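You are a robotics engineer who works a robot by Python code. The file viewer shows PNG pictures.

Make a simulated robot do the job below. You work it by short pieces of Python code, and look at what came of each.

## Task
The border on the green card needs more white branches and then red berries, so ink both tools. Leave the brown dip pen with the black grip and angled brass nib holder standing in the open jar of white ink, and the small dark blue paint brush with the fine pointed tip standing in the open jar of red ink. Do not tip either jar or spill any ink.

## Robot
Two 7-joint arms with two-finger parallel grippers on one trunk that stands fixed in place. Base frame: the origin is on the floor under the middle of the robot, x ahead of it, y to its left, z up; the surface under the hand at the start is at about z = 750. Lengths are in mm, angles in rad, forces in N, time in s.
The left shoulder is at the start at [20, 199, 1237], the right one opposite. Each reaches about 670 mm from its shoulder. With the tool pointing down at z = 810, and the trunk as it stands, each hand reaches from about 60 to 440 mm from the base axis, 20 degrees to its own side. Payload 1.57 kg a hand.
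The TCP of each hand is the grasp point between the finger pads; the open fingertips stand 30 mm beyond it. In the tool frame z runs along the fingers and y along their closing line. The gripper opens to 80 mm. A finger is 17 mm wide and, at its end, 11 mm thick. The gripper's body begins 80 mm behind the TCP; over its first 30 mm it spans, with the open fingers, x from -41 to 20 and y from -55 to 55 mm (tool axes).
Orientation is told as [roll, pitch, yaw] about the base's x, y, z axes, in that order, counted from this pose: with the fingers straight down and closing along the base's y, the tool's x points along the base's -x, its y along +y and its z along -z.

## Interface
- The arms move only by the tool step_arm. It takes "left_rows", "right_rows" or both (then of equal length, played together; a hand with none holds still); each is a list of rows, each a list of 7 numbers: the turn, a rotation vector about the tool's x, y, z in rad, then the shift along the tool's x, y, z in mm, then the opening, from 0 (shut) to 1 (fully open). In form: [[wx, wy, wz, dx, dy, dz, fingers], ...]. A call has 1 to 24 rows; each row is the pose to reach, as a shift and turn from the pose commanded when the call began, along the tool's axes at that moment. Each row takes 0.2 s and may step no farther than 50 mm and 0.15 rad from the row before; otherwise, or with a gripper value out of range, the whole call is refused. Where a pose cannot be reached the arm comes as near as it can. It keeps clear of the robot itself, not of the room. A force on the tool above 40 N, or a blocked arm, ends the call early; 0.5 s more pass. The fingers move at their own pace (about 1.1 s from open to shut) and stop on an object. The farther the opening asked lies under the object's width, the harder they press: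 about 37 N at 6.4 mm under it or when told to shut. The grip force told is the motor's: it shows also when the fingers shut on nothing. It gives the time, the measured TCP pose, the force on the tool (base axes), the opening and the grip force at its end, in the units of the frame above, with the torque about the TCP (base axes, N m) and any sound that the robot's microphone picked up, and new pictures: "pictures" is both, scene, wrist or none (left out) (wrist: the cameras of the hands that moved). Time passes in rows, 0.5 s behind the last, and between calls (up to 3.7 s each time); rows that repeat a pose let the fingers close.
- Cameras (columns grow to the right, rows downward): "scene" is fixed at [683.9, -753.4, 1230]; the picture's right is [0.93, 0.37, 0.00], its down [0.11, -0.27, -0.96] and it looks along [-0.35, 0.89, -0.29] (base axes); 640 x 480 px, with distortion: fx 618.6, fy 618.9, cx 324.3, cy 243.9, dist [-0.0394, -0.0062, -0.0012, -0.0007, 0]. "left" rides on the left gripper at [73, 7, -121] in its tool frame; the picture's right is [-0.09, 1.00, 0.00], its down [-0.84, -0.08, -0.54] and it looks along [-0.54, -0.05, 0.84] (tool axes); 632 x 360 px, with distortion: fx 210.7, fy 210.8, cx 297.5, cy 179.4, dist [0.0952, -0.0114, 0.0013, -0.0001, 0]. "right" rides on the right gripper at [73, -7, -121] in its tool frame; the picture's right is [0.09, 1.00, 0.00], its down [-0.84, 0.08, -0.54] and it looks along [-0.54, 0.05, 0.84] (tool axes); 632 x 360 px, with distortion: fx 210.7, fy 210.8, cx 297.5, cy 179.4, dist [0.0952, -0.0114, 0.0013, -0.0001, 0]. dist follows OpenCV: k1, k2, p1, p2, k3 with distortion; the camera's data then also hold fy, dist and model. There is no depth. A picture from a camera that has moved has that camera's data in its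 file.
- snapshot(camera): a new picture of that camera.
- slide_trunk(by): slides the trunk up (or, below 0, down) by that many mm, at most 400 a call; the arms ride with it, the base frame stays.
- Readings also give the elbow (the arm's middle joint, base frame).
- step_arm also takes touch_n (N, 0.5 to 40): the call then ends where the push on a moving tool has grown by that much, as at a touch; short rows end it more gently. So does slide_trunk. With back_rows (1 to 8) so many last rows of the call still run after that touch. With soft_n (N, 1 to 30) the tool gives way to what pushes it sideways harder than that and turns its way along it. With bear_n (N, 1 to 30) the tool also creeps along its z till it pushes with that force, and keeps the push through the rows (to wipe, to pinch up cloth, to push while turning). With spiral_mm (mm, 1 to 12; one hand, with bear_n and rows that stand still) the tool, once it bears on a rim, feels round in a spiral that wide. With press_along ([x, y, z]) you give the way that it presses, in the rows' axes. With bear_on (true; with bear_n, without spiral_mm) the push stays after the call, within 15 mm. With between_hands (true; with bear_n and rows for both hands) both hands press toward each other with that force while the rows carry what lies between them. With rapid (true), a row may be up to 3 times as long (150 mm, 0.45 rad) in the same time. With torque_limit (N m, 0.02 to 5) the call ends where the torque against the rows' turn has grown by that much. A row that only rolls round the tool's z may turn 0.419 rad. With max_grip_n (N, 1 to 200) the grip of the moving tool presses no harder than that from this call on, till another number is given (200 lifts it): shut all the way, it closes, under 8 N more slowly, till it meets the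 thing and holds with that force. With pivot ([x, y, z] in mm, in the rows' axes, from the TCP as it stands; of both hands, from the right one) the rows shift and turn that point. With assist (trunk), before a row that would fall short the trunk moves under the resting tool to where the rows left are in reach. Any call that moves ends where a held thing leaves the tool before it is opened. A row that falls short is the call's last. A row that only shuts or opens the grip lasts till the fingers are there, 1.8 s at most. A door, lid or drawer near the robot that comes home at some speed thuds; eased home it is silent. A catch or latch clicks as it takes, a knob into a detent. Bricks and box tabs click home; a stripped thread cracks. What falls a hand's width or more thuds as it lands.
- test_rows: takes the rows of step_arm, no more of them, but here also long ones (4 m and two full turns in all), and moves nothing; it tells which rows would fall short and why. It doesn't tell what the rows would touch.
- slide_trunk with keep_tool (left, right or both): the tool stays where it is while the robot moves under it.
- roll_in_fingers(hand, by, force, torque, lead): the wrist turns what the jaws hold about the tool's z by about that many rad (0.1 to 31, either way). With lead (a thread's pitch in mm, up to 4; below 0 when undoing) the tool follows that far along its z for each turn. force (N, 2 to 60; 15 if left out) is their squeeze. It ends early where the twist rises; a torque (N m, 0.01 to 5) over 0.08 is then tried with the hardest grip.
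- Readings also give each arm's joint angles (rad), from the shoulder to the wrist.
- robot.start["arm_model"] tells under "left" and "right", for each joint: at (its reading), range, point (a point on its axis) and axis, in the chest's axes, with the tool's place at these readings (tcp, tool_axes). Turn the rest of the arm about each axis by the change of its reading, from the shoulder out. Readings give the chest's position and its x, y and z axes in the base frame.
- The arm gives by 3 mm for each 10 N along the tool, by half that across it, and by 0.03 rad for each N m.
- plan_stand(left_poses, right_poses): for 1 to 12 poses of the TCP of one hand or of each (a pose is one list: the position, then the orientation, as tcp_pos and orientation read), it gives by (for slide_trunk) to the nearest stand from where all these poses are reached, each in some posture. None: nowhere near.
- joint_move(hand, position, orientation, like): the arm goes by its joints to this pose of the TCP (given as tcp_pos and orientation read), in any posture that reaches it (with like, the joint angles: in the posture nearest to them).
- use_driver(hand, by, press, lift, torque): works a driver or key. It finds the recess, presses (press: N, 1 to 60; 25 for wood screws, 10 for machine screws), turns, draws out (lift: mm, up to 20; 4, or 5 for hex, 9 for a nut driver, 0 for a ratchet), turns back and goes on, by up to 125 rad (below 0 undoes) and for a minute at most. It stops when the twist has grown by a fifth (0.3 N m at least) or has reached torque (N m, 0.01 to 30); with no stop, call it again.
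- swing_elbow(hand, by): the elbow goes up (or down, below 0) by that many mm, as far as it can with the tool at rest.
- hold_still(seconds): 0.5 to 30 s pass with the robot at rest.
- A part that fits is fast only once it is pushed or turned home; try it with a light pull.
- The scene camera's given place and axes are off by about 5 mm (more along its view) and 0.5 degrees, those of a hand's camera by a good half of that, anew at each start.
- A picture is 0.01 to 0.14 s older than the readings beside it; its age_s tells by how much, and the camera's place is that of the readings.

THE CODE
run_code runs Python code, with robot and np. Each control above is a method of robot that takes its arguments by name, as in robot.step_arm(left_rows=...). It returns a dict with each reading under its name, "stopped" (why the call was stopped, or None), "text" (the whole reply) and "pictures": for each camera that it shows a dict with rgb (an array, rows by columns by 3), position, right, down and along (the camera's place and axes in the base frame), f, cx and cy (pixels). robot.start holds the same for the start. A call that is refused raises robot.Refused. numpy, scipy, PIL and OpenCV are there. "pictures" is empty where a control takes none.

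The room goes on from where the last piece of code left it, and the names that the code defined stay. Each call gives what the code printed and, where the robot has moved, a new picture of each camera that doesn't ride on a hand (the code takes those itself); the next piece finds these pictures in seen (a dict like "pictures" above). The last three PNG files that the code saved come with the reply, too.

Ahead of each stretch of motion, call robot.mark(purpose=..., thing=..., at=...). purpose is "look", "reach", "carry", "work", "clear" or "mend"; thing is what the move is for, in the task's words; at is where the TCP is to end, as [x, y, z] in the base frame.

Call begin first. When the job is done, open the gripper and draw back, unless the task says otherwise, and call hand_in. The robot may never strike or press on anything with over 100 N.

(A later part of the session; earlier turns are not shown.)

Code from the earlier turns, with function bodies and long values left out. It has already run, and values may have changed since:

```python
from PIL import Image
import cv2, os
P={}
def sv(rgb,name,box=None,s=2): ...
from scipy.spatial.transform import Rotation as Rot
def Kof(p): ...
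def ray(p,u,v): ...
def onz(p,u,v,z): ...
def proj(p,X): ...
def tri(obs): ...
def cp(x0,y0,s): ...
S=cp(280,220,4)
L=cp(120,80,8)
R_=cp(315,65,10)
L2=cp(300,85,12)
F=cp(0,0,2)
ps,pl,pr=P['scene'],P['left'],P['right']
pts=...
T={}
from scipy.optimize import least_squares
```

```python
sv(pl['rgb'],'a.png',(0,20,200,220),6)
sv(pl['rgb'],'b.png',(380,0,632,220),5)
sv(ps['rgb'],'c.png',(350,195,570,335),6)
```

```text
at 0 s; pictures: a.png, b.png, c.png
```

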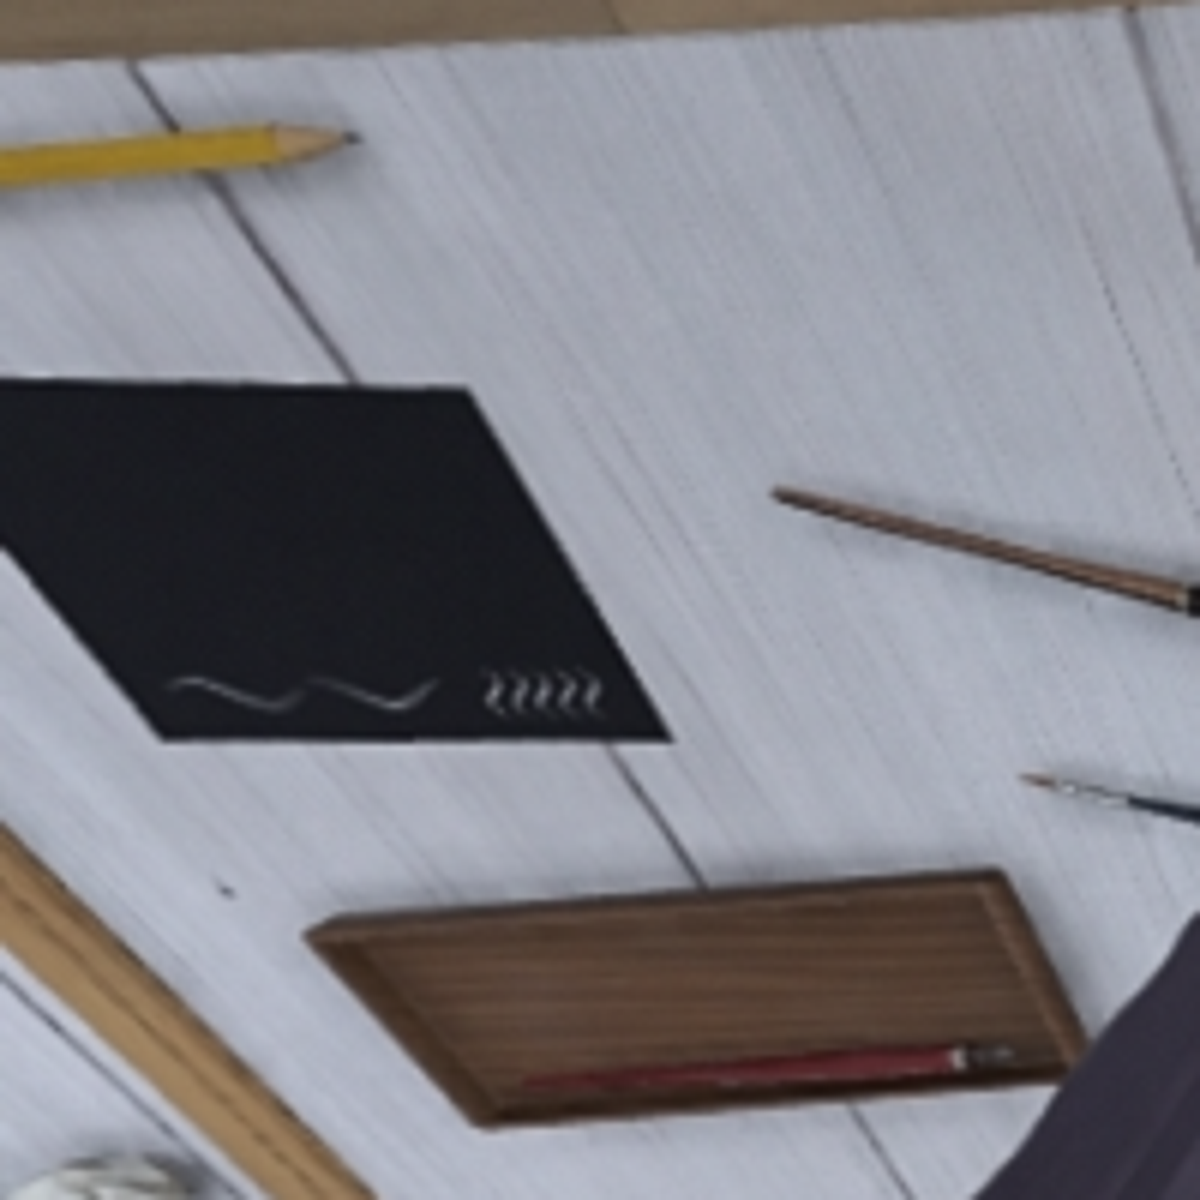

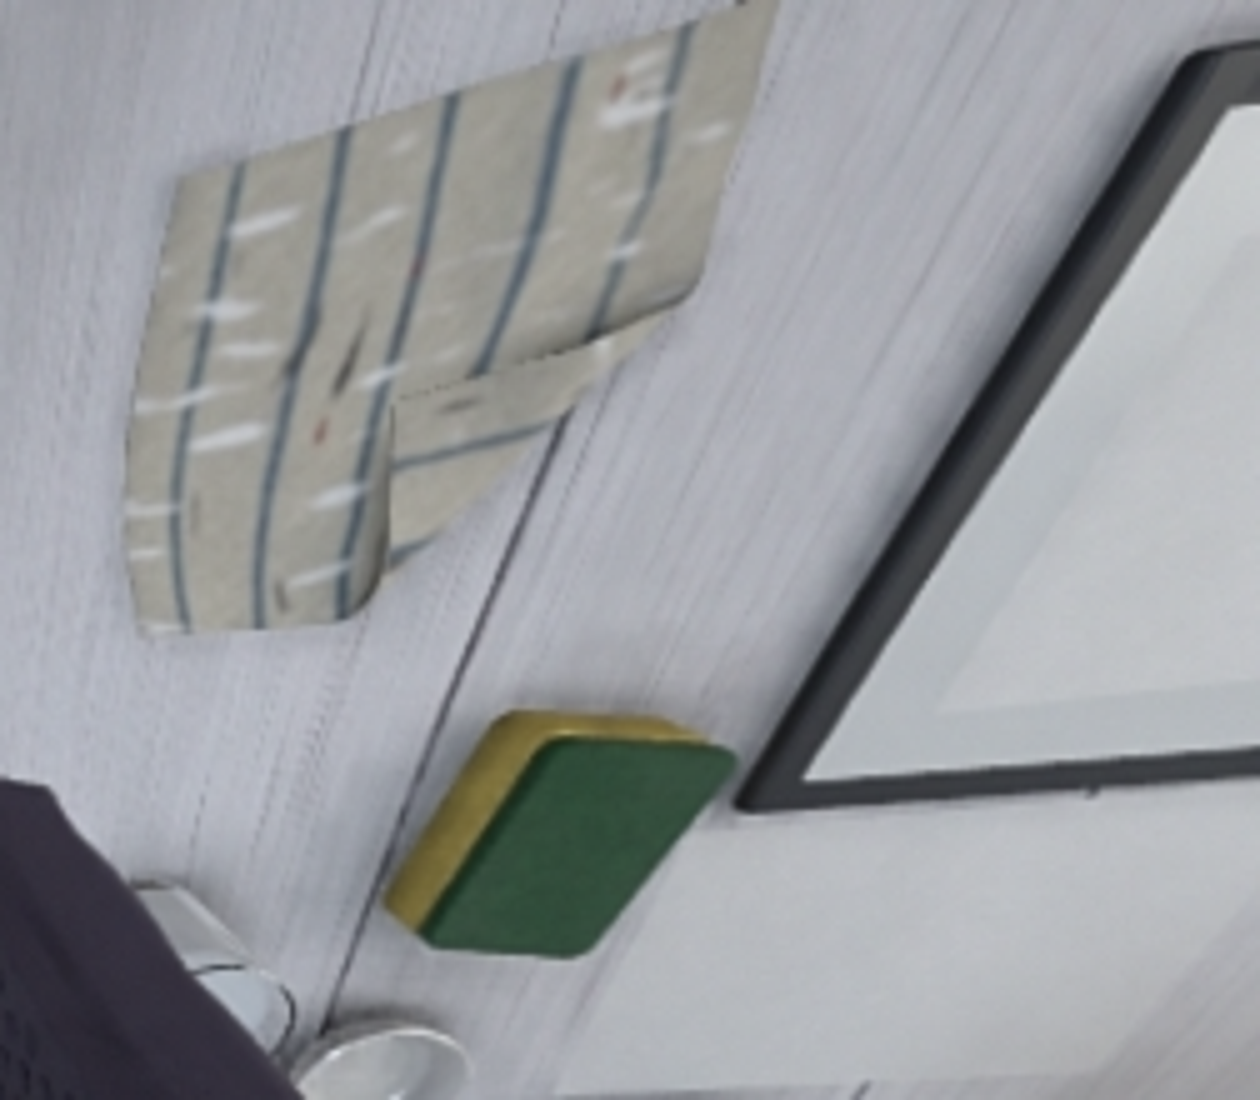

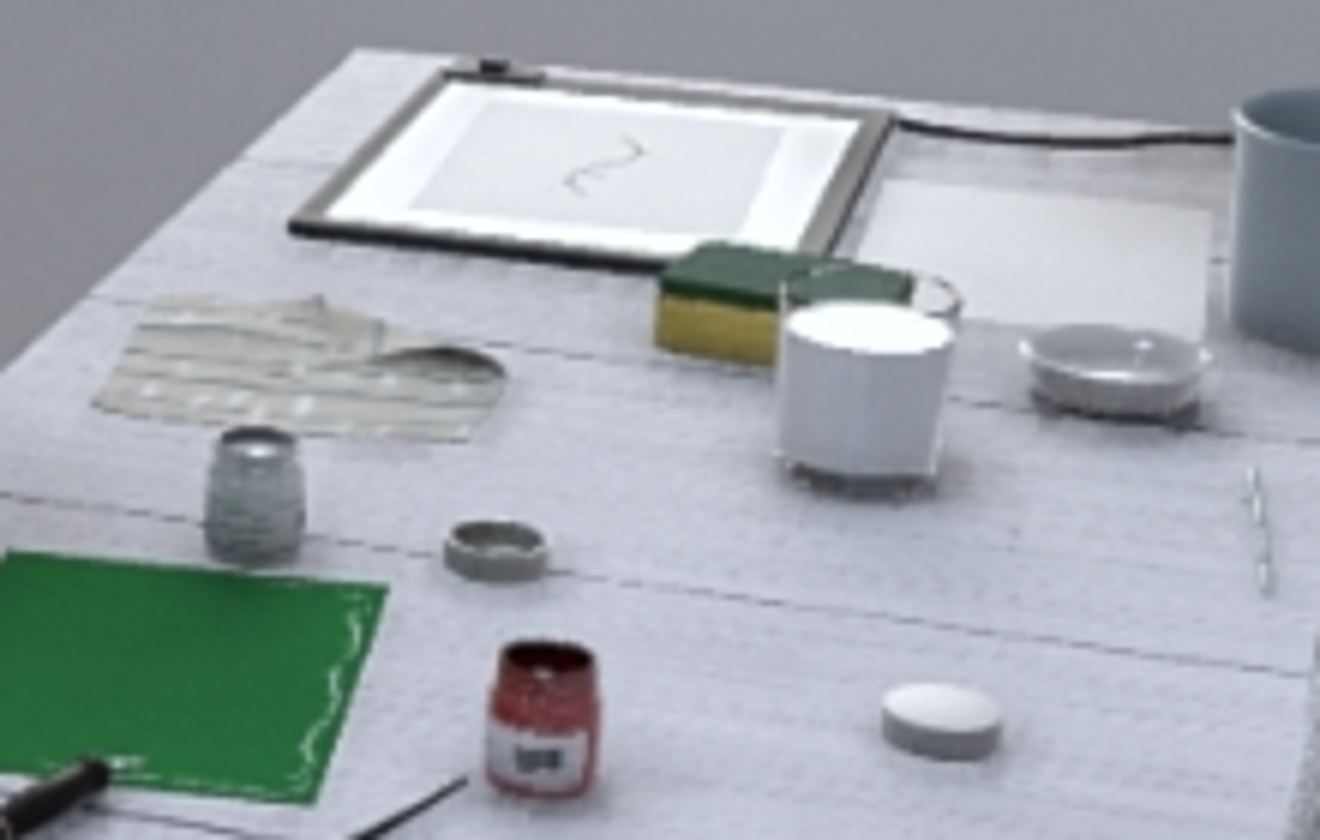

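```python
S2=cp(150,340,4);R2=cp(150,0,6);S3=cp(255,60,8);L3=cp(0,20,6);S4=cp(370,255,12);R3=cp(465,90,12);L4=cp(380,0,5);S5=cp(350,195,6)
for c in P: P[c]['cam']=c
pts['white_mouth']=[(ps,*S4(275,163)),(pl,*L2(442,396)),(pr,*R3(510,358))]
pts['red_mouth'][0]=(ps,*S4(856,594))
pts.update({
'blk1':[(ps,*S2(254,344)),(pr,*R2(390,238))],
'blk2':[(ps,*S2(478,143)),(pr,*R2(863,343)),(pl,*L3(468,388))],
'blk3':[(ps,*S2(726,206)),(pr,*R2(821,671)),(pl,*L3(676,743))],
'blk4':[(ps,*S2(529,430)),(pr,*R2(411,596)),(pl,*L3(161,741))],
'dot':[(ps,*S2(656,511)),(pr,*R2(366,738)),(pl,*L3(226,891))],
'pencil':[(ps,*S2(367,90)),(pr,*R2(936,120)),(pl,*L3(361,137))],
'lid':[(ps,*S5(941,707)),(pl,*F(610,425)),(pr,*F(825,403))],
'pad':[(ps,*S5(325,217)),(pl,*L4(1228,106))],
})
flat=['card1','card2','card3','card4','blk1','blk2','blk3','blk4','dot']
def corr(p,e):
    B=np.stack([p['right'],p['down'],p['along']],1)
    U,_,Vt=np.linalg.svd(B);B=U@Vt
    B2=B@Rot.from_rotvec(e[:3]).as_matrix()
    q=dict(p);q['position']=p['position']+B@e[3:6];q['right'],q['down'],q['along']=B2.T
    return q
lt=np.array(robot.start['left_tcp_pos']);rt=np.array(robot.start['right_tcp_pos'])
known=[(ps,*S3(228,883),rt+[0,-45.5,-30]),(ps,*S3(443,796),rt+[0,45.5,-30]),(ps,*S3(807,894),lt+[0,-45.5,-30]),(ps,*S3(924,831),lt+[0,45.5,-30])]
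for p,u,v,X in known: print(proj(p,X)[0]-[u,v])
cams=['scene','left','right']
def BA(pts,known,flat,zprior=(750,8),verbose=True,sr=1.0):
    keys=list(pts)
    x0=np.concatenate([np.zeros(18),[zprior[0]]]+[tri(pts[k])[0] for k in keys])
    def f(x,det=False):
        E={c:x[6*i:6*i+6] for i,c in enumerate(cams)};r=[];D={};cache={}
        def C(p):
            if id(p) not in cache: cache[id(p)]=corr(p,E[p['cam']])
            return cache[id(p)]
        for i,k in enumerate(keys):
            X=x[19+3*i:22+3*i];D[k]=[]
            for p,u,v in pts[k]:
                e=proj(C(p),X)[0]-[u,v];r+=list(e/0.4);D[k].append(e.round(1).tolist())
            if k in flat: r.append((X[2]-x[18])/0.4)
        for j,(p,u,v,X) in enumerate(known):
            e=proj(C(p),X)[0]-[u,v];r+=list(e/0.7);D['kn%d'%j]=e.round(1)
        r+=list(E['scene']/(sr*np.array([.007,.007,.007,4,4,8])))
        for c in cams[1:]: r+=list(E[c]/(sr*np.array([.005,.005,.005,2.5,2.5,4])))
        r.append((x[18]-zprior[0])/zprior[1])
        return (E,D) if det else np.array(r)
    s=least_squares(f,x0,loss='soft_l1',f_scale=2,x_scale='jac')
    E,D=f(s.x,True);T={k:s.x[19+3*i:22+3*i] for i,k in enumerate(keys)}
    if verbose:
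        for c in cams: print(c,np.degrees(E[c][:3]),E[c][3:])
        print('zt',s.x[18],'cost',s.cost)
        for k in D: print(k,T.get(k),D[k])
    return E,T,s.x[18]
E,T,zt=BA(pts,known,flat)
```

```text
[0.51 8.74]
[0.93 8.09]
[1.12 7.87]
[1.24 7.44]
scene [-0.53  0.1  -0.04] [-0.27  3.84 -3.26]
left [-0.16 -0.23 -0.04] [1.03 2.76 8.58]
right [ 0.12  0.18 -0.06] [ 0.97  0.9  -2.09]
zt 751.663077097066 cost 20.835920386700924
pen_tail [333.24  56.64 754.19] [[0.1, -0.0], [0.0, 0.1], [-0.1, -0.2]]
pen_ring [370.88 164.93 758.19] [[-0.9, -0.1], [0.5, 0.7], [-0.2, -0.1]]
pen_gripend [387.13 212.29 758.18] [[-0.6, 0.1], [0.2, 0.3], [0.0, 0.1]]
brush_tip [425.05  87.52 755.39] [[0.2, -0.0], [-0.1, -0.2], [0.0, -0.1]]
brush_fer [437.55 119.74 756.2 ] [[-0.4, 0.1], [0.1, 0.2], [0.0, 0.2]]
brush_tail [488.49 260.28 751.98] [[0.1, -0.2], [0.0, -0.2], [-0.2, -0.1]]
red_mouth [509.1  267.44 792.33] [[0.3, -0.1], [-0.1, -0.2], [0.0, -0.1]]
white_mouth [377.58 419.73 792.54] [[0.1, -0.3], [0.1, -0.2], [-0.2, 0.0]]
card1 [317.24 211.05 751.64] [[-0.1, -0.1], [0.1, 0.4], [-0.0, -0.4]]
card2 [450.1 225.8 751.9] [[0.2, 0.2], [0.2, -0.4], [-0.1, -0.0]]
card3 [429.76 404.76 751.72] [[0.0, 0.0], [0.0, -0.2], [-0.1, 0.1]]
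card4 [297.46 389.96 751.48] [[0.1, -0.0], [-0.4, 0.1], [0.5, 0.1]]
blk1 [ 292.1  -155.21  751.72] [[-0.1, 0.1], [0.1, 0.0]]
blk2 [302.65  -8.9  751.75] [[0.0, 0.2], [0.2, -0.1], [-0.1, 0.0]]
blk3 [406.53 -16.08 751.62] [[0.0, 0.0], [0.1, 0.4], [-0.2, -0.3]]
blk4 [ 395.92 -163.37  751.63] [[-0.3, -0.2], [-0.3, 0.3], [0.2, -0.0]]
dot [ 448.52 -185.26  751.52] [[0.2, -0.1], [0.1, 0.0], [-0.3, -0.0]]
pencil [246.79   7.74 754.9 ] [[0.5, 0.2], [0.1, -0.1], [-0.2, -0.1]]
lid [617.57 347.5  760.07] [[-0.0, 0.0], [-0.0, 0.1], [0.1, -0.1]]
pad [302.29 810.39 757.93] [[-0.1, 0.1], [0.0, 0.1]]
kn0 None [-0.1  0.2]
kn1 None [ 0.2 -0.2]
kn2 None [0.2 0.2]
kn3 None [ 0.3 -0.1]
at 0 s; pictures: none, as the robot has not moved
```

```python
R0=np.diag([-1.,1,-1])
def Rm(o): return Rot.from_euler('xyz',o).as_matrix()@R0
def ori(R): return Rot.from_matrix(R@R0).as_euler('xyz')
def Ryp(yaw,pitch): return Rm([0,np.radians(pitch),np.radians(yaw)])
r=robot.snapshot(camera='left');print(r['text'])
print(robot.start['pictures'].keys())
print(Ryp(0,-70))
def pose(p,R): return [float(v) for v in list(p)+list(ori(R))]
def tcp_for(g,R,d=25): return np.array(g)-d*R[:,2]
poses=[pose(tcp_for([364,145,756],Ryp(-109,15)),Ryp(-109,15)),
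 pose(tcp_for([378,420,900],Ryp(-10,-70)),Ryp(-10,-70)),
 pose(tcp_for([405,415,845],Ryp(-10,-50)),Ryp(-10,-50)),
 pose([459,180,782],Ryp(70,0)),pose([459,180,850],Ryp(70,0)),
 pose(tcp_for([509,267,900],Ryp(10,-75)),Ryp(10,-75)),
 pose(tcp_for([545,273,840],Ryp(10,-60)),Ryp(10,-60))]
print(robot.plan_stand(left_poses=poses)['text'])
for q in poses: print(np.round(q,2),robot.plan_stand(left_poses=[q])['text'])
for c in ['left','right']:
    p=P[c];t=np.array(robot.start[c+'_tcp_pos'])
    for q in (p,corr(p,E[c])): print(c,proj(q,[t+[-8.5,40,-30],t+[-8.5,-40,-30],t+[8.5,40,-30],t+[8.5,-40,-30]]).round(1).tolist())
sv(pl['rgb'],'a.png',(200,120,390,200),7)
sv(pr['rgb'],'b.png',(200,120,390,200),7)
```

```text
taken
dict_keys(['scene', 'right', 'left'])
[[-0.34  0.    0.94]
 [ 0.    1.    0.  ]
 [-0.94  0.   -0.34]]
by: None
[361.89 138.88 780.15   0.     0.26  -1.9 ] by: -300.0
[354.86 424.08 908.55   0.    -1.22  -0.17] by: -100.0
[386.14 418.33 861.07  -0.    -0.87  -0.17] by: -100.0
[459.   180.   782.     0.     0.     1.22] by: None
[459.   180.   850.     0.     0.     1.22] by: None
[485.22 262.81 906.47  -0.    -1.31   0.17] by: -100.0
[523.68 269.24 852.5    0.    -1.05   0.17] by: -100.0
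left [[347.3, 139.8], [244.3, 148.6], [346.4, 159.6], [249.1, 167.5]]
left [[349.7, 133.1], [240.9, 142.5], [348.6, 154.4], [246.2, 162.7]]
right [[350.5, 146.8], [246.9, 137.8], [345.7, 165.9], [247.8, 157.8]]
right [[347.9, 146.6], [245.6, 137.5], [343.3, 165.5], [246.5, 157.3]]
at 0 s; pictures: scene, a.png, b.png
```

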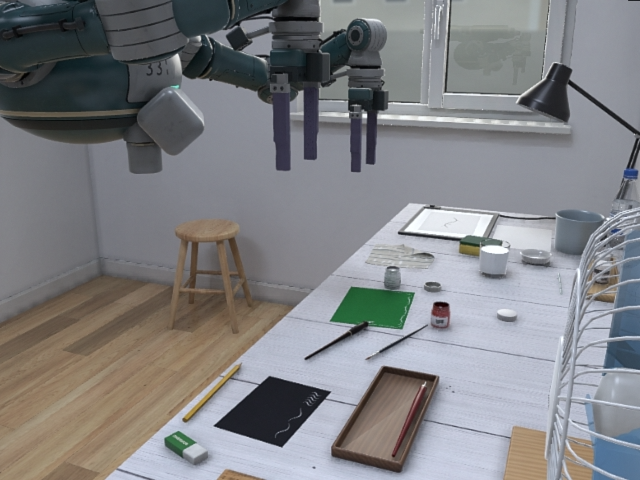

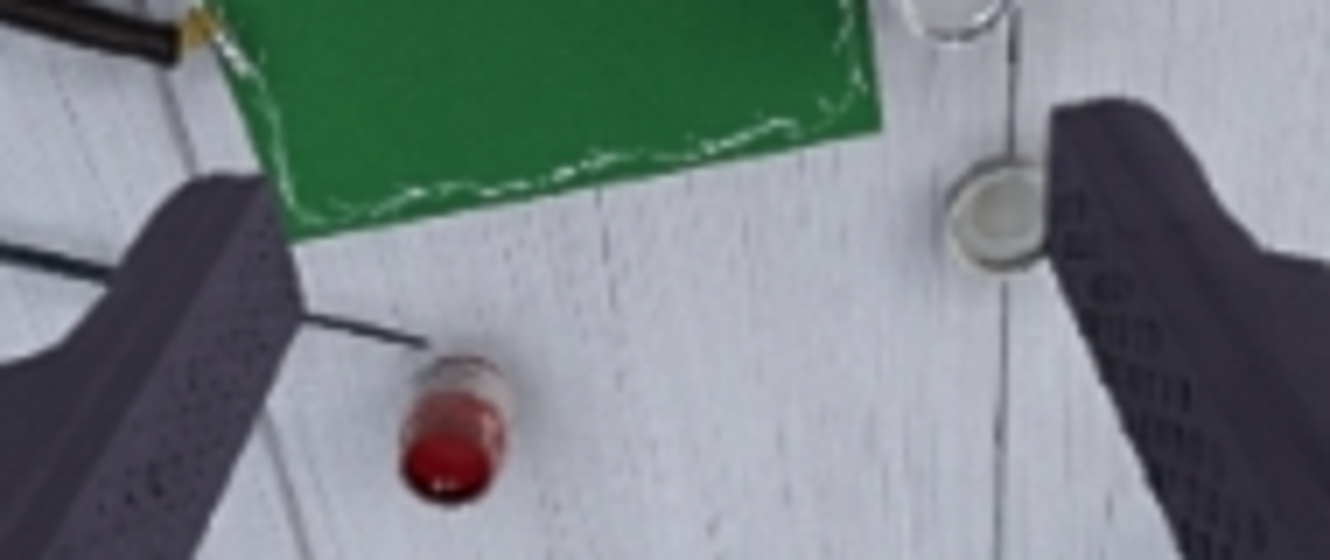

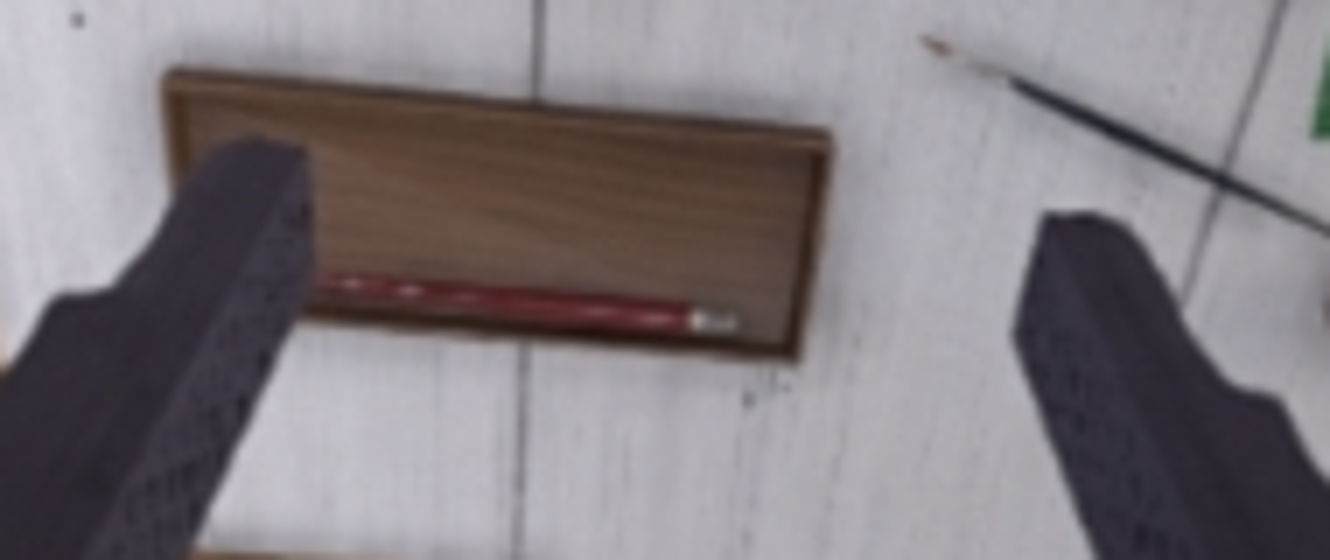

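```python
Fg=cp(200,120,7)
known2=known+[(pl,*Fg(1053,105),lt+[-8.5,41,-30]),(pl,*Fg(270,173),lt+[-8.5,-41,-30]),(pl,*Fg(1048,252),lt+[8.5,41,-30]),(pl,*Fg(303,315),lt+[8.5,-41,-30]),
(pr,*Fg(1043,212),rt+[-8.5,41,-30]),(pr,*Fg(308,147),rt+[-8.5,-41,-30]),(pr,*Fg(1013,338),rt+[8.5,41,-30]),(pr,*Fg(315,280),rt+[8.5,-41,-30])]
E,T,zt=BA(pts,known2,flat,sr=1.4)
def row(p0,Ra,p,R,g):
    return [float(v) for v in list(Rot.from_matrix(Ra.T@R).as_rotvec())+list(Ra.T@(np.array(p)-p0))+[g]]
for x in [430,440,450,459,470]:
    for z in [1000,950,900]:
        print(x,z,robot.test_rows(left_rows=[row(lt,R0,[x,170,z],Ryp(70,0),1)])['text'])
for x in [430,440,450]: print(x,robot.plan_stand(left_poses=[pose([x,165,782],Ryp(70,0))])['text'])
```

```text
scene [-0.53  0.09  0.08] [-0.58  4.1  -3.67]
left [-0.13 -0.33 -0.02] [2.32 1.63 9.42]
right [0.02 0.17 0.02] [ 1.49 -1.46 -2.05]
zt 750.6388030458836 cost 21.1060258794181
pen_tail [332.12  57.35 753.2 ] [[0.1, 0.0], [-0.0, 0.1], [-0.0, -0.2]]
pen_ring [369.91 165.62 757.15] [[-0.9, -0.1], [0.4, 0.6], [-0.2, -0.1]]
pen_gripend [386.23 212.98 757.1 ] [[-0.6, 0.1], [0.2, 0.3], [0.0, 0.2]]
brush_tip [424.06  88.12 754.29] [[0.2, -0.0], [-0.1, -0.2], [0.0, -0.0]]
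brush_fer [436.6  120.34 755.07] [[-0.4, 0.1], [0.1, 0.2], [0.0, 0.3]]
brush_tail [487.75 260.89 750.76] [[0.1, -0.2], [0.1, -0.1], [-0.2, -0.1]]
red_mouth [508.41 268.08 791.09] [[0.2, -0.1], [-0.1, -0.1], [0.0, -0.1]]
white_mouth [376.89 420.42 791.54] [[0.1, -0.3], [0.1, -0.2], [-0.2, 0.0]]
card1 [316.31 211.8  750.62] [[-0.0, 0.0], [0.0, 0.3], [0.0, -0.3]]
card2 [449.27 226.4  750.84] [[0.1, 0.2], [0.2, -0.3], [-0.1, 0.0]]
card3 [429.06 405.39 750.68] [[0.0, 0.0], [0.1, -0.2], [-0.1, 0.1]]
card4 [296.75 390.69 750.48] [[0.1, 0.0], [-0.4, 0.1], [0.5, 0.1]]
blk1 [ 290.59 -154.45  750.7 ] [[0.0, 0.1], [0.1, -0.0]]
blk2 [301.43  -8.19 750.75] [[0.1, 0.3], [0.2, -0.0], [-0.1, -0.0]]
blk3 [405.41 -15.51 750.58] [[0.0, -0.0], [0.1, 0.5], [-0.2, -0.3]]
blk4 [ 394.6  -162.89  750.62] [[-0.3, -0.2], [-0.3, 0.4], [0.3, -0.0]]
dot [ 447.28 -184.91  750.47] [[0.1, -0.1], [0.1, 0.1], [-0.2, -0.0]]
pencil [245.62   8.54 754.02] [[0.7, 0.2], [0.1, -0.1], [-0.2, -0.1]]
lid [617.08 348.07 758.67] [[-0.0, 0.0], [0.1, 0.2], [-0.0, -0.2]]
pad [302.12 809.88 757.23] [[-0.1, 0.1], [0.0, 0.1]]
kn0 None [0.  0.1]
kn1 None [ 0.3 -0.3]
kn2 None [ 0.3 -0. ]
kn3 None [ 0.3 -0.3]
kn4 None [ 0.  -0.1]
kn5 None [-0.2 -0.1]
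kn6 None [-0.3  0.2]
kn7 None [ 0.6 -0.2]
kn8 None [ 0.  -0.5]
kn9 None [ 0.1 -0.4]
kn10 None [-0.3  0.2]
kn11 None [0.1 0.3]
430 1000 every row is in reach
430 950 every row is in reach
430 900 every row is in reach
440 1000 every row is in reach
440 950 every row is in reach
440 900 every row is in reach
450 1000 every row is in reach
450 950 every row is in reach
450 900 every row is in reach
459 1000 every row is in reach
459 950 every row is in reach
459 900 every row is in reach
470 1000 every row is in reach
470 950 every row is in reach
470 900 left hand would fall short: row 1 (row 1: the arm is stretched; short by 7.0 mm and 0.035 rad; the last pose is in reach with the trunk moved by -50.0 mm; with assist the robot looks for a place from which the rows are in reach)
430 by: -200.0
440 by: -200.0
450 by: -200.0
at 0 s; pictures: scene
```

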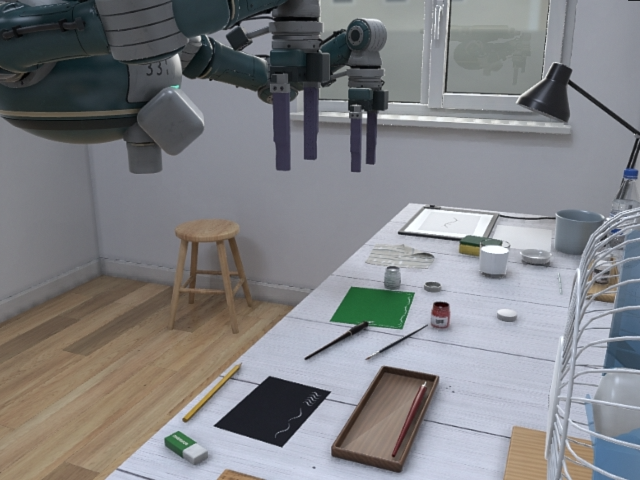

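```python
def seq(dz,a=15,th1=-10,th2=10):
    Rg=Ryp(-109,a);g=np.array([365,151,756.])
    Rv=Ryp(th1,-90+a);Rl=Ryp(th1,-90+a+27)
    Rb=Ryp(70,0);Rbv=Ryp(th2,-78);Rbl=Ryp(th2,-58)
    s=[(tcp_for(g,Rg,80),Rg),(tcp_for(g,Rg,27),Rg),(tcp_for(g,Rg,27)+[0,0,60],Rg),
    (tcp_for([370,300,900],Ryp(-60,-30),27),Ryp(-60,-30)),
    (tcp_for([377,420,905],Rv,27),Rv),(tcp_for([377,420,850],Rv,27),Rv),(tcp_for([403,416,835],Rl,27),Rl),(tcp_for([403,416,835],Rl,100),Rl),
    ([370,290,860],Ryp(30,-25)),([452,163,830],Rb),([452,163,781],Rb),([452,163,840],Rb),
    (tcp_for([525,271,890],Rbv,27),Rbv),(tcp_for([538,273,824],Rbl,27),Rbl),(tcp_for([538,273,824],Rbl,120),Rbl)]
    return [(np.array(p)+[0,0,dz],R) for p,R in s]
for dz in [170,190,210]:
    s=seq(dz)
    print(dz,robot.test_rows(left_rows=[row(lt,R0,p,R,.4) for p,R in s],right_rows=[row(rt,R0,[335,-170,1107],R0,1)]*len(s))['text'])
s=seq(190)
print(robot.test_rows(left_rows=[row(lt,R0,p,R,.4) for p,R in s])['text'])
```

```text
170 right hand would fall short: row 1, 2, 3, 4, 5, 6, 7, 8, 9 (row 1: the arm would meet the robot's body; short by 6.0 mm and 0.0 rad; the last pose is in reach with the trunk moved by 50.0 mm; with assist the robot looks for a place from which the rows are in reach)
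190 right hand would fall short: row 1, 2, 3, 4, 5, 6, 7, 8, 9 (row 1: the arm would meet the robot's body; short by 6.0 mm and 0.0 rad; the last pose is in reach with the trunk moved by 50.0 mm; with assist the robot looks for a place from which the rows are in reach)
210 right hand would fall short: row 1, 2, 3, 4, 5, 6, 7, 8, 9 (row 1: the arm would meet the robot's body; short by 6.0 mm and 0.0 rad; the last pose is in reach with the trunk moved by 50.0 mm; with assist the robot looks for a place from which the rows are in reach)
left hand would fall short: row 1, 2, 3 (row 1: the arm would meet the other arm; short by 7.0 mm and 0.07 rad; another posture of the arm reaches the last pose; with assist the robot looks for a place from which the rows are in reach)
at 0 s; pictures: scene
```

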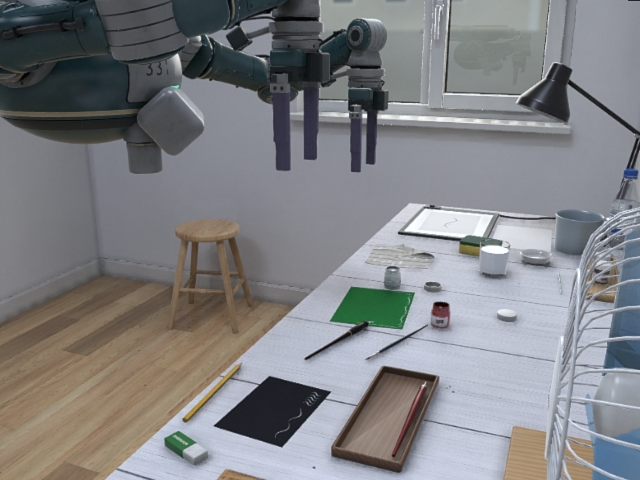

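```python
s=seq(190)
for rp,yw in [([375,-90,1107],0),([375,-90,1107],-15),([380,-120,1107],-18),([385,-120,1090],-18)]:
    print(rp,yw,robot.test_rows(left_rows=[row(lt,R0,p,R,.4) for p,R in s],right_rows=[row(rt,R0,rp,Ryp(yw,0),1)]*len(s))['text'])
```

```text
[375, -90, 1107] 0 every row is in reach
[375, -90, 1107] -15 every row is in reach
[380, -120, 1107] -18 every row is in reach
[385, -120, 1090] -18 every row is in reach
at 0 s; pictures: scene
```

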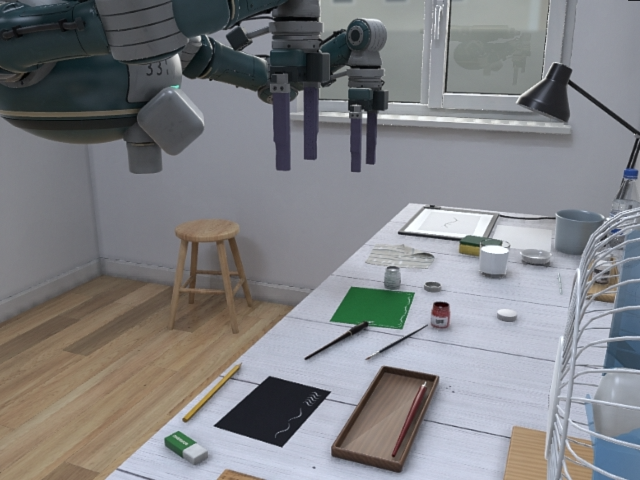

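```python
ST=dict(robot.start)
def upd(r):
    for k,v in r.items():
        if k!='pictures': ST[k]=v
    return r
def cur(h='left'): return np.array(ST[h+'_tcp_pos'],float),Rm(ST[h+'_orientation'])
def snap(c,n=4):
    ims=[robot.snapshot(camera=c)['pictures'][c] for _ in range(n)]
    p=dict(ims[-1]);p['rgb']=np.mean([i['rgb'] for i in ims],0);p['cam']=c
    if c!='scene': p['tcp'],p['R']=cur(c)
    return p
robot.mark(purpose='reach',thing='brown dip pen',at=[330,356,851])
r=upd(robot.slide_trunk(by=-190));print(r['text'])
l1=snap('left');r1=snap('right');s1=snap('scene')
for p in (l1,r1): print(p['R'].T@(p['position']-p['tcp']),p['R'].T@p['along']*100,p['R'].T@p['right']*100)
sv(l1['rgb'],'a.png');sv(r1['rgb'],'b.png')
```

```text
t: 3.0
left_tcp_pos: [329.2, 356.7, 851.1]
left_orientation: [-0.001, -0.001, 0.0]
left_ft_force: [-0.4, 0.4, -0.6]
left_torque: [0.03, 0.01, 0.01]
left_finger_gap: 80.1
left_gripper_force: 0.1
left_joint angles: [0.81, 1.056, -0.454, 1.672, 1.236, -2.004, 0.339]
left_elbow: [128.8, 400.2, 977.7]
right_tcp_pos: [349.1, 3.5, 919.3]
right_orientation: [0.001, 0.0, 0.0]
right_ft_force: [-0.2, 0.1, 0.2]
right_torque: [-0.01, -0.01, 0.0]
right_finger_gap: 80.1
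right_gripper_force: 0.0
right_joint angles: [1.627, 0.075, -1.3, 1.333, -1.581, 1.85, -1.878]
right_elbow: [259.3, -190.4, 1066.4]
trunk travel left (down, up): [-422.0, 818.0]
chest position: [-0.2, -0.2, 1046.7]
chest axes: [[1.0, 0.0, 0.0], [0.0, 1.0, 0.0], [0.0, 0.0, 1.0]]
[  72.28    6.78 -122.28] [-53.96  -4.85  84.05] [-9.36 99.56 -0.26]
[  72.3    -8.38 -121.41] [-53.79   5.09  84.16] [ 9.39 99.56 -0.02]
at 3 s; pictures: scene, a.png, b.png
```

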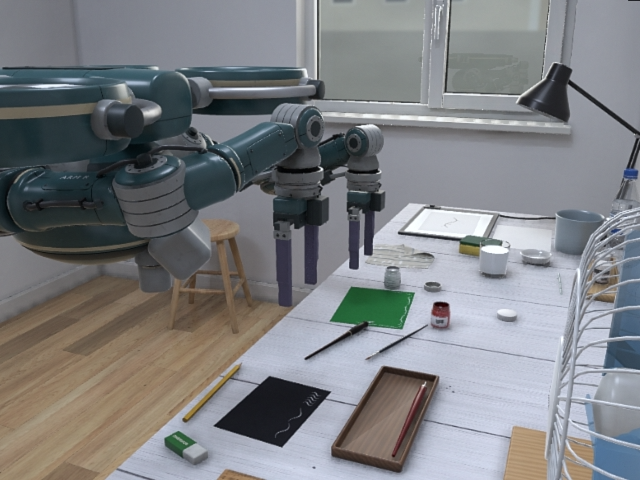

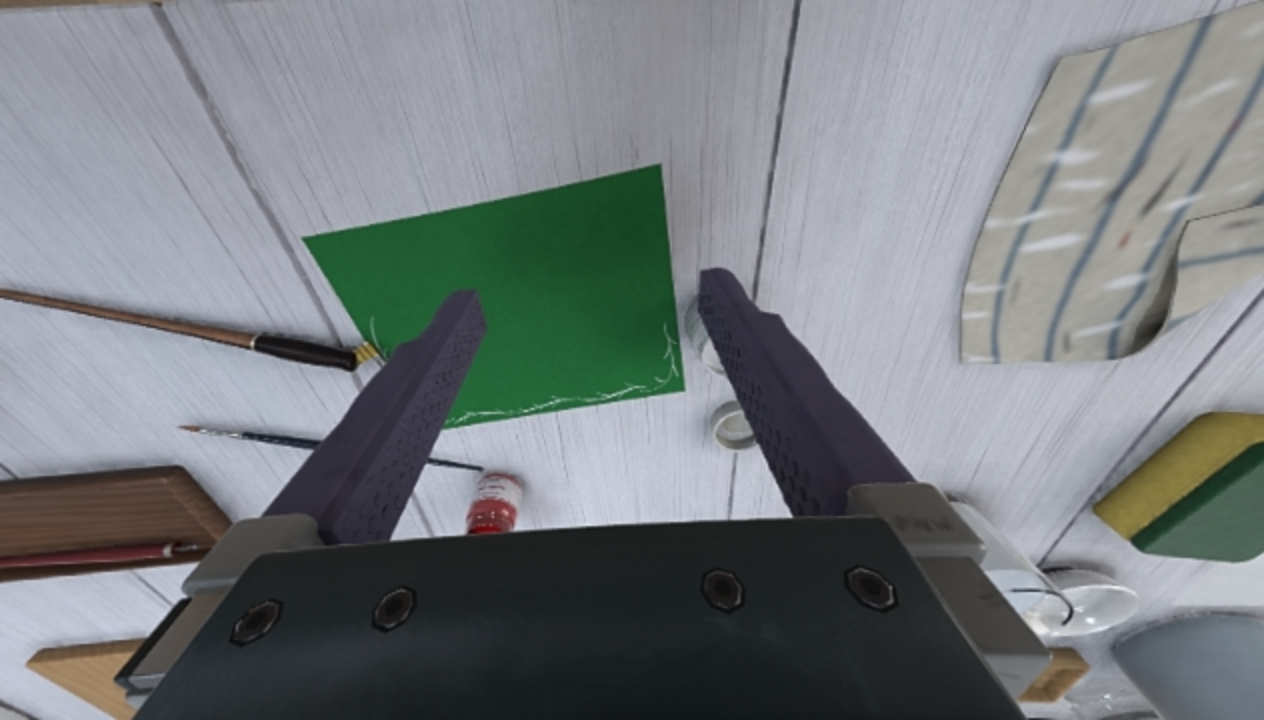

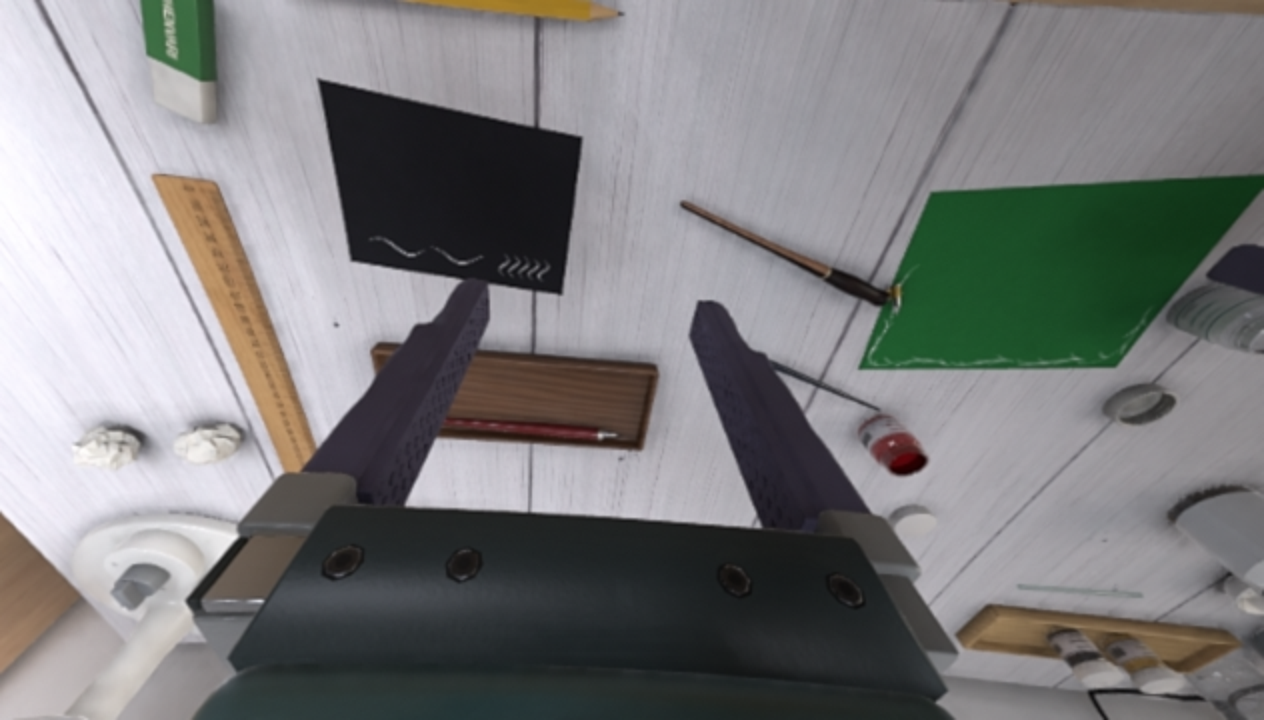

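```python
from scipy.spatial.transform import Slerp
def ease(n):
    t=np.linspace(0,1,n+1)[1:]
    return 0.5*t+0.5*(3*t**2-2*t**3)
def line(p0,Ra,p1,Rb,n):
    sl=Slerp([0,1],Rot.from_matrix([Ra,Rb]))
    return [(p0+(np.array(p1)-p0)*t,sl(min(t,1)).as_matrix()) for t in ease(n)]
def rows_of(path,g,h='left'):
    p0,Ra=cur(h);gs=g if hasattr(g,'__len__') else [g]*len(path)
    return [row(p0,Ra,p,R,float(x)) for (p,R),x in zip(path,gs)]
d=T['pen_gripend']-T['pen_tail'];d/=np.linalg.norm(d)
yawp=np.degrees(np.arctan2(d[1],d[0]))-180
g=T['pen_ring']-14*d;Rg=Ryp(yawp,15);pre=tcp_for(g,Rg,72);print(yawp,g,pre)
n=17
lr=rows_of(line(*cur(),pre,Rg,n),np.linspace(1,0.4,n))
rr=rows_of(line(*cur('right'),[377,-100,918],Ryp(-10,0),11),1,'right');rr+= [rr[-1]]*(n-11)
t=robot.test_rows(left_rows=lr,right_rows=rr)['text'];print(t)
if t.startswith('every'):
    robot.mark(purpose='reach',thing='brown dip pen',at=pre.tolist())
    r=upd(robot.step_arm(left_rows=lr,right_rows=rr));print(r['text'])
    l2=snap('left');r2=snap('right');s2=snap('scene')
    sv(l2['rgb'],'a.png');sv(r2['rgb'],'b.png')
```

```text
-109.17090791401057 [365.31 152.4  756.82] [359.19 134.8  826.36]
every row is in reach
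t: 6.9
left_tcp_pos: [358.6, 135.6, 825.1]
left_orientation: [0.0, 0.261, -1.907]
left_ft_force: [0.4, 0.0, 0.3]
left_torque: [-0.01, -0.06, 0.01]
left_finger_gap: 32.1
left_gripper_force: 0.0
left_joint angles: [1.503, 0.473, -1.559, 1.716, 1.344, -1.766, -0.679]
left_elbow: [244.6, 284.6, 1030.6]
right_tcp_pos: [377.2, -100.4, 918.0]
right_orientation: [-0.001, 0.001, -0.171]
right_ft_force: [0.2, -0.2, -0.3]
right_torque: [0.0, 0.04, 0.02]
right_finger_gap: 80.1
right_gripper_force: 0.0
right_joint angles: [1.618, 0.414, -1.311, 1.456, -1.557, 1.855, -1.922]
right_elbow: [247.6, -272.8, 1066.1]
left joints allow a turn about the tool's z of: [2.269, -3.665]
right joints allow a turn about the tool's z of: [4.363, -1.047]
trunk travel left (down, up): [-422.0, 818.0]
chest position: [-0.2, -0.2, 1046.7]
chest axes: [[1.0, 0.0, 0.0], [0.0, 1.0, 0.0], [0.0, 0.0, 1.0]]
at 7 s; pictures: scene, a.png, b.png
```

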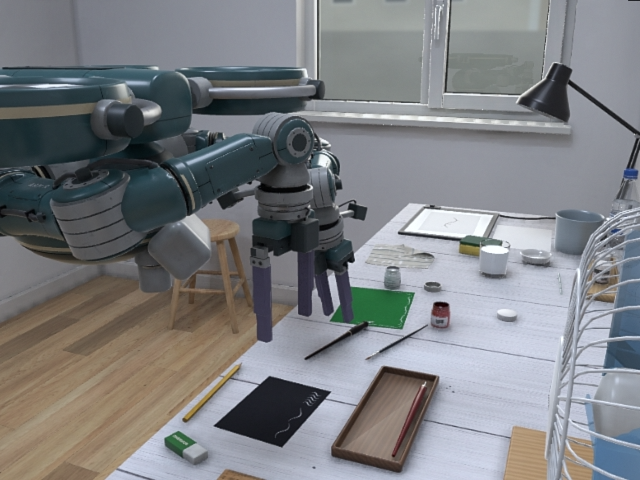

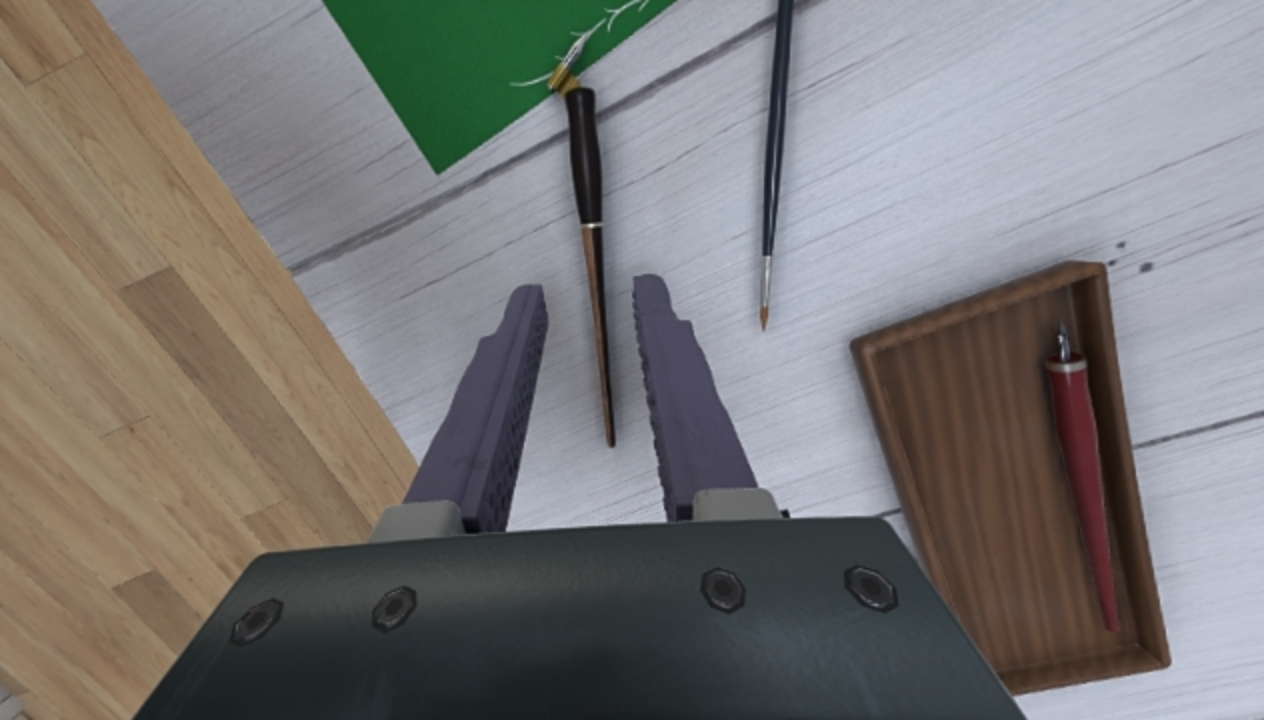

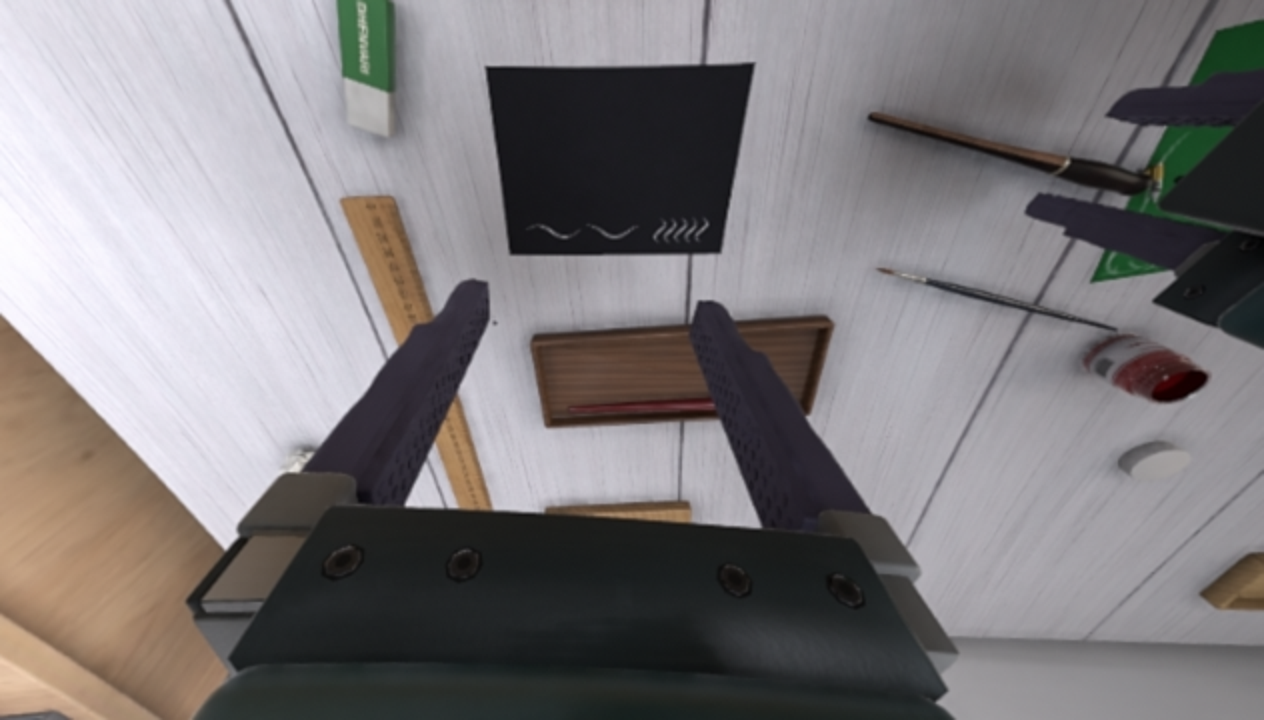

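```python
from PIL import ImageDraw
def C(p): return corr(p,E[p['cam']])
def tiles(items,name,h=10,s=12,cols=5):
    # items: (label,p,X) ; tile centred on predicted pixel
    rows=(len(items)+cols-1)//cols;W=2*h*s
    im=Image.new('RGB',(cols*W,rows*W));info=[]
    for i,(lab,p,X) in enumerate(items):
        u,v=proj(C(p),X)[0];x0,y0=int(round(u))-h,int(round(v))-h
        t=Image.fromarray(np.asarray(p['rgb']).astype(np.uint8)).crop((x0,y0,x0+2*h,y0+2*h)).resize((W,W),Image.BICUBIC)
        dr=ImageDraw.Draw(t);a,b=(u-x0+.5)*s,(v-y0+.5)*s
        dr.ellipse((a-2,b-2,a+2,b+2),fill=(255,0,255));dr.text((2,2),lab,fill=(255,255,0))
        ox,oy=(i%cols)*W,(i//cols)*W;im.paste(t,(ox,oy));info.append(cp(x0-ox/s,y0-oy/s,s))
    im.save(name);return info
its=[('card1',l1),('card3',l1),('card4',l1),('brush_tip',l1),('brush_tail',l1),
('card1',l2),('pen_tail',l2),('pen_ring',l2),('brush_tip',l2),('brush_fer',l2),
('card1',r1),('card2',r1),('blk2',r1),('blk3',r1),('red_mouth',r1),
('card2',r2),('blk2',r2),('blk3',r2),('blk1',r2),('brush_tip',r2)]
inf=tiles([(k,p,T[k]) for k,p in its],'a.png')
sv(l2['rgb'],'b.png',(255,0,325,125),9)
```

```text
at 7 s; pictures: a.png, b.png
```

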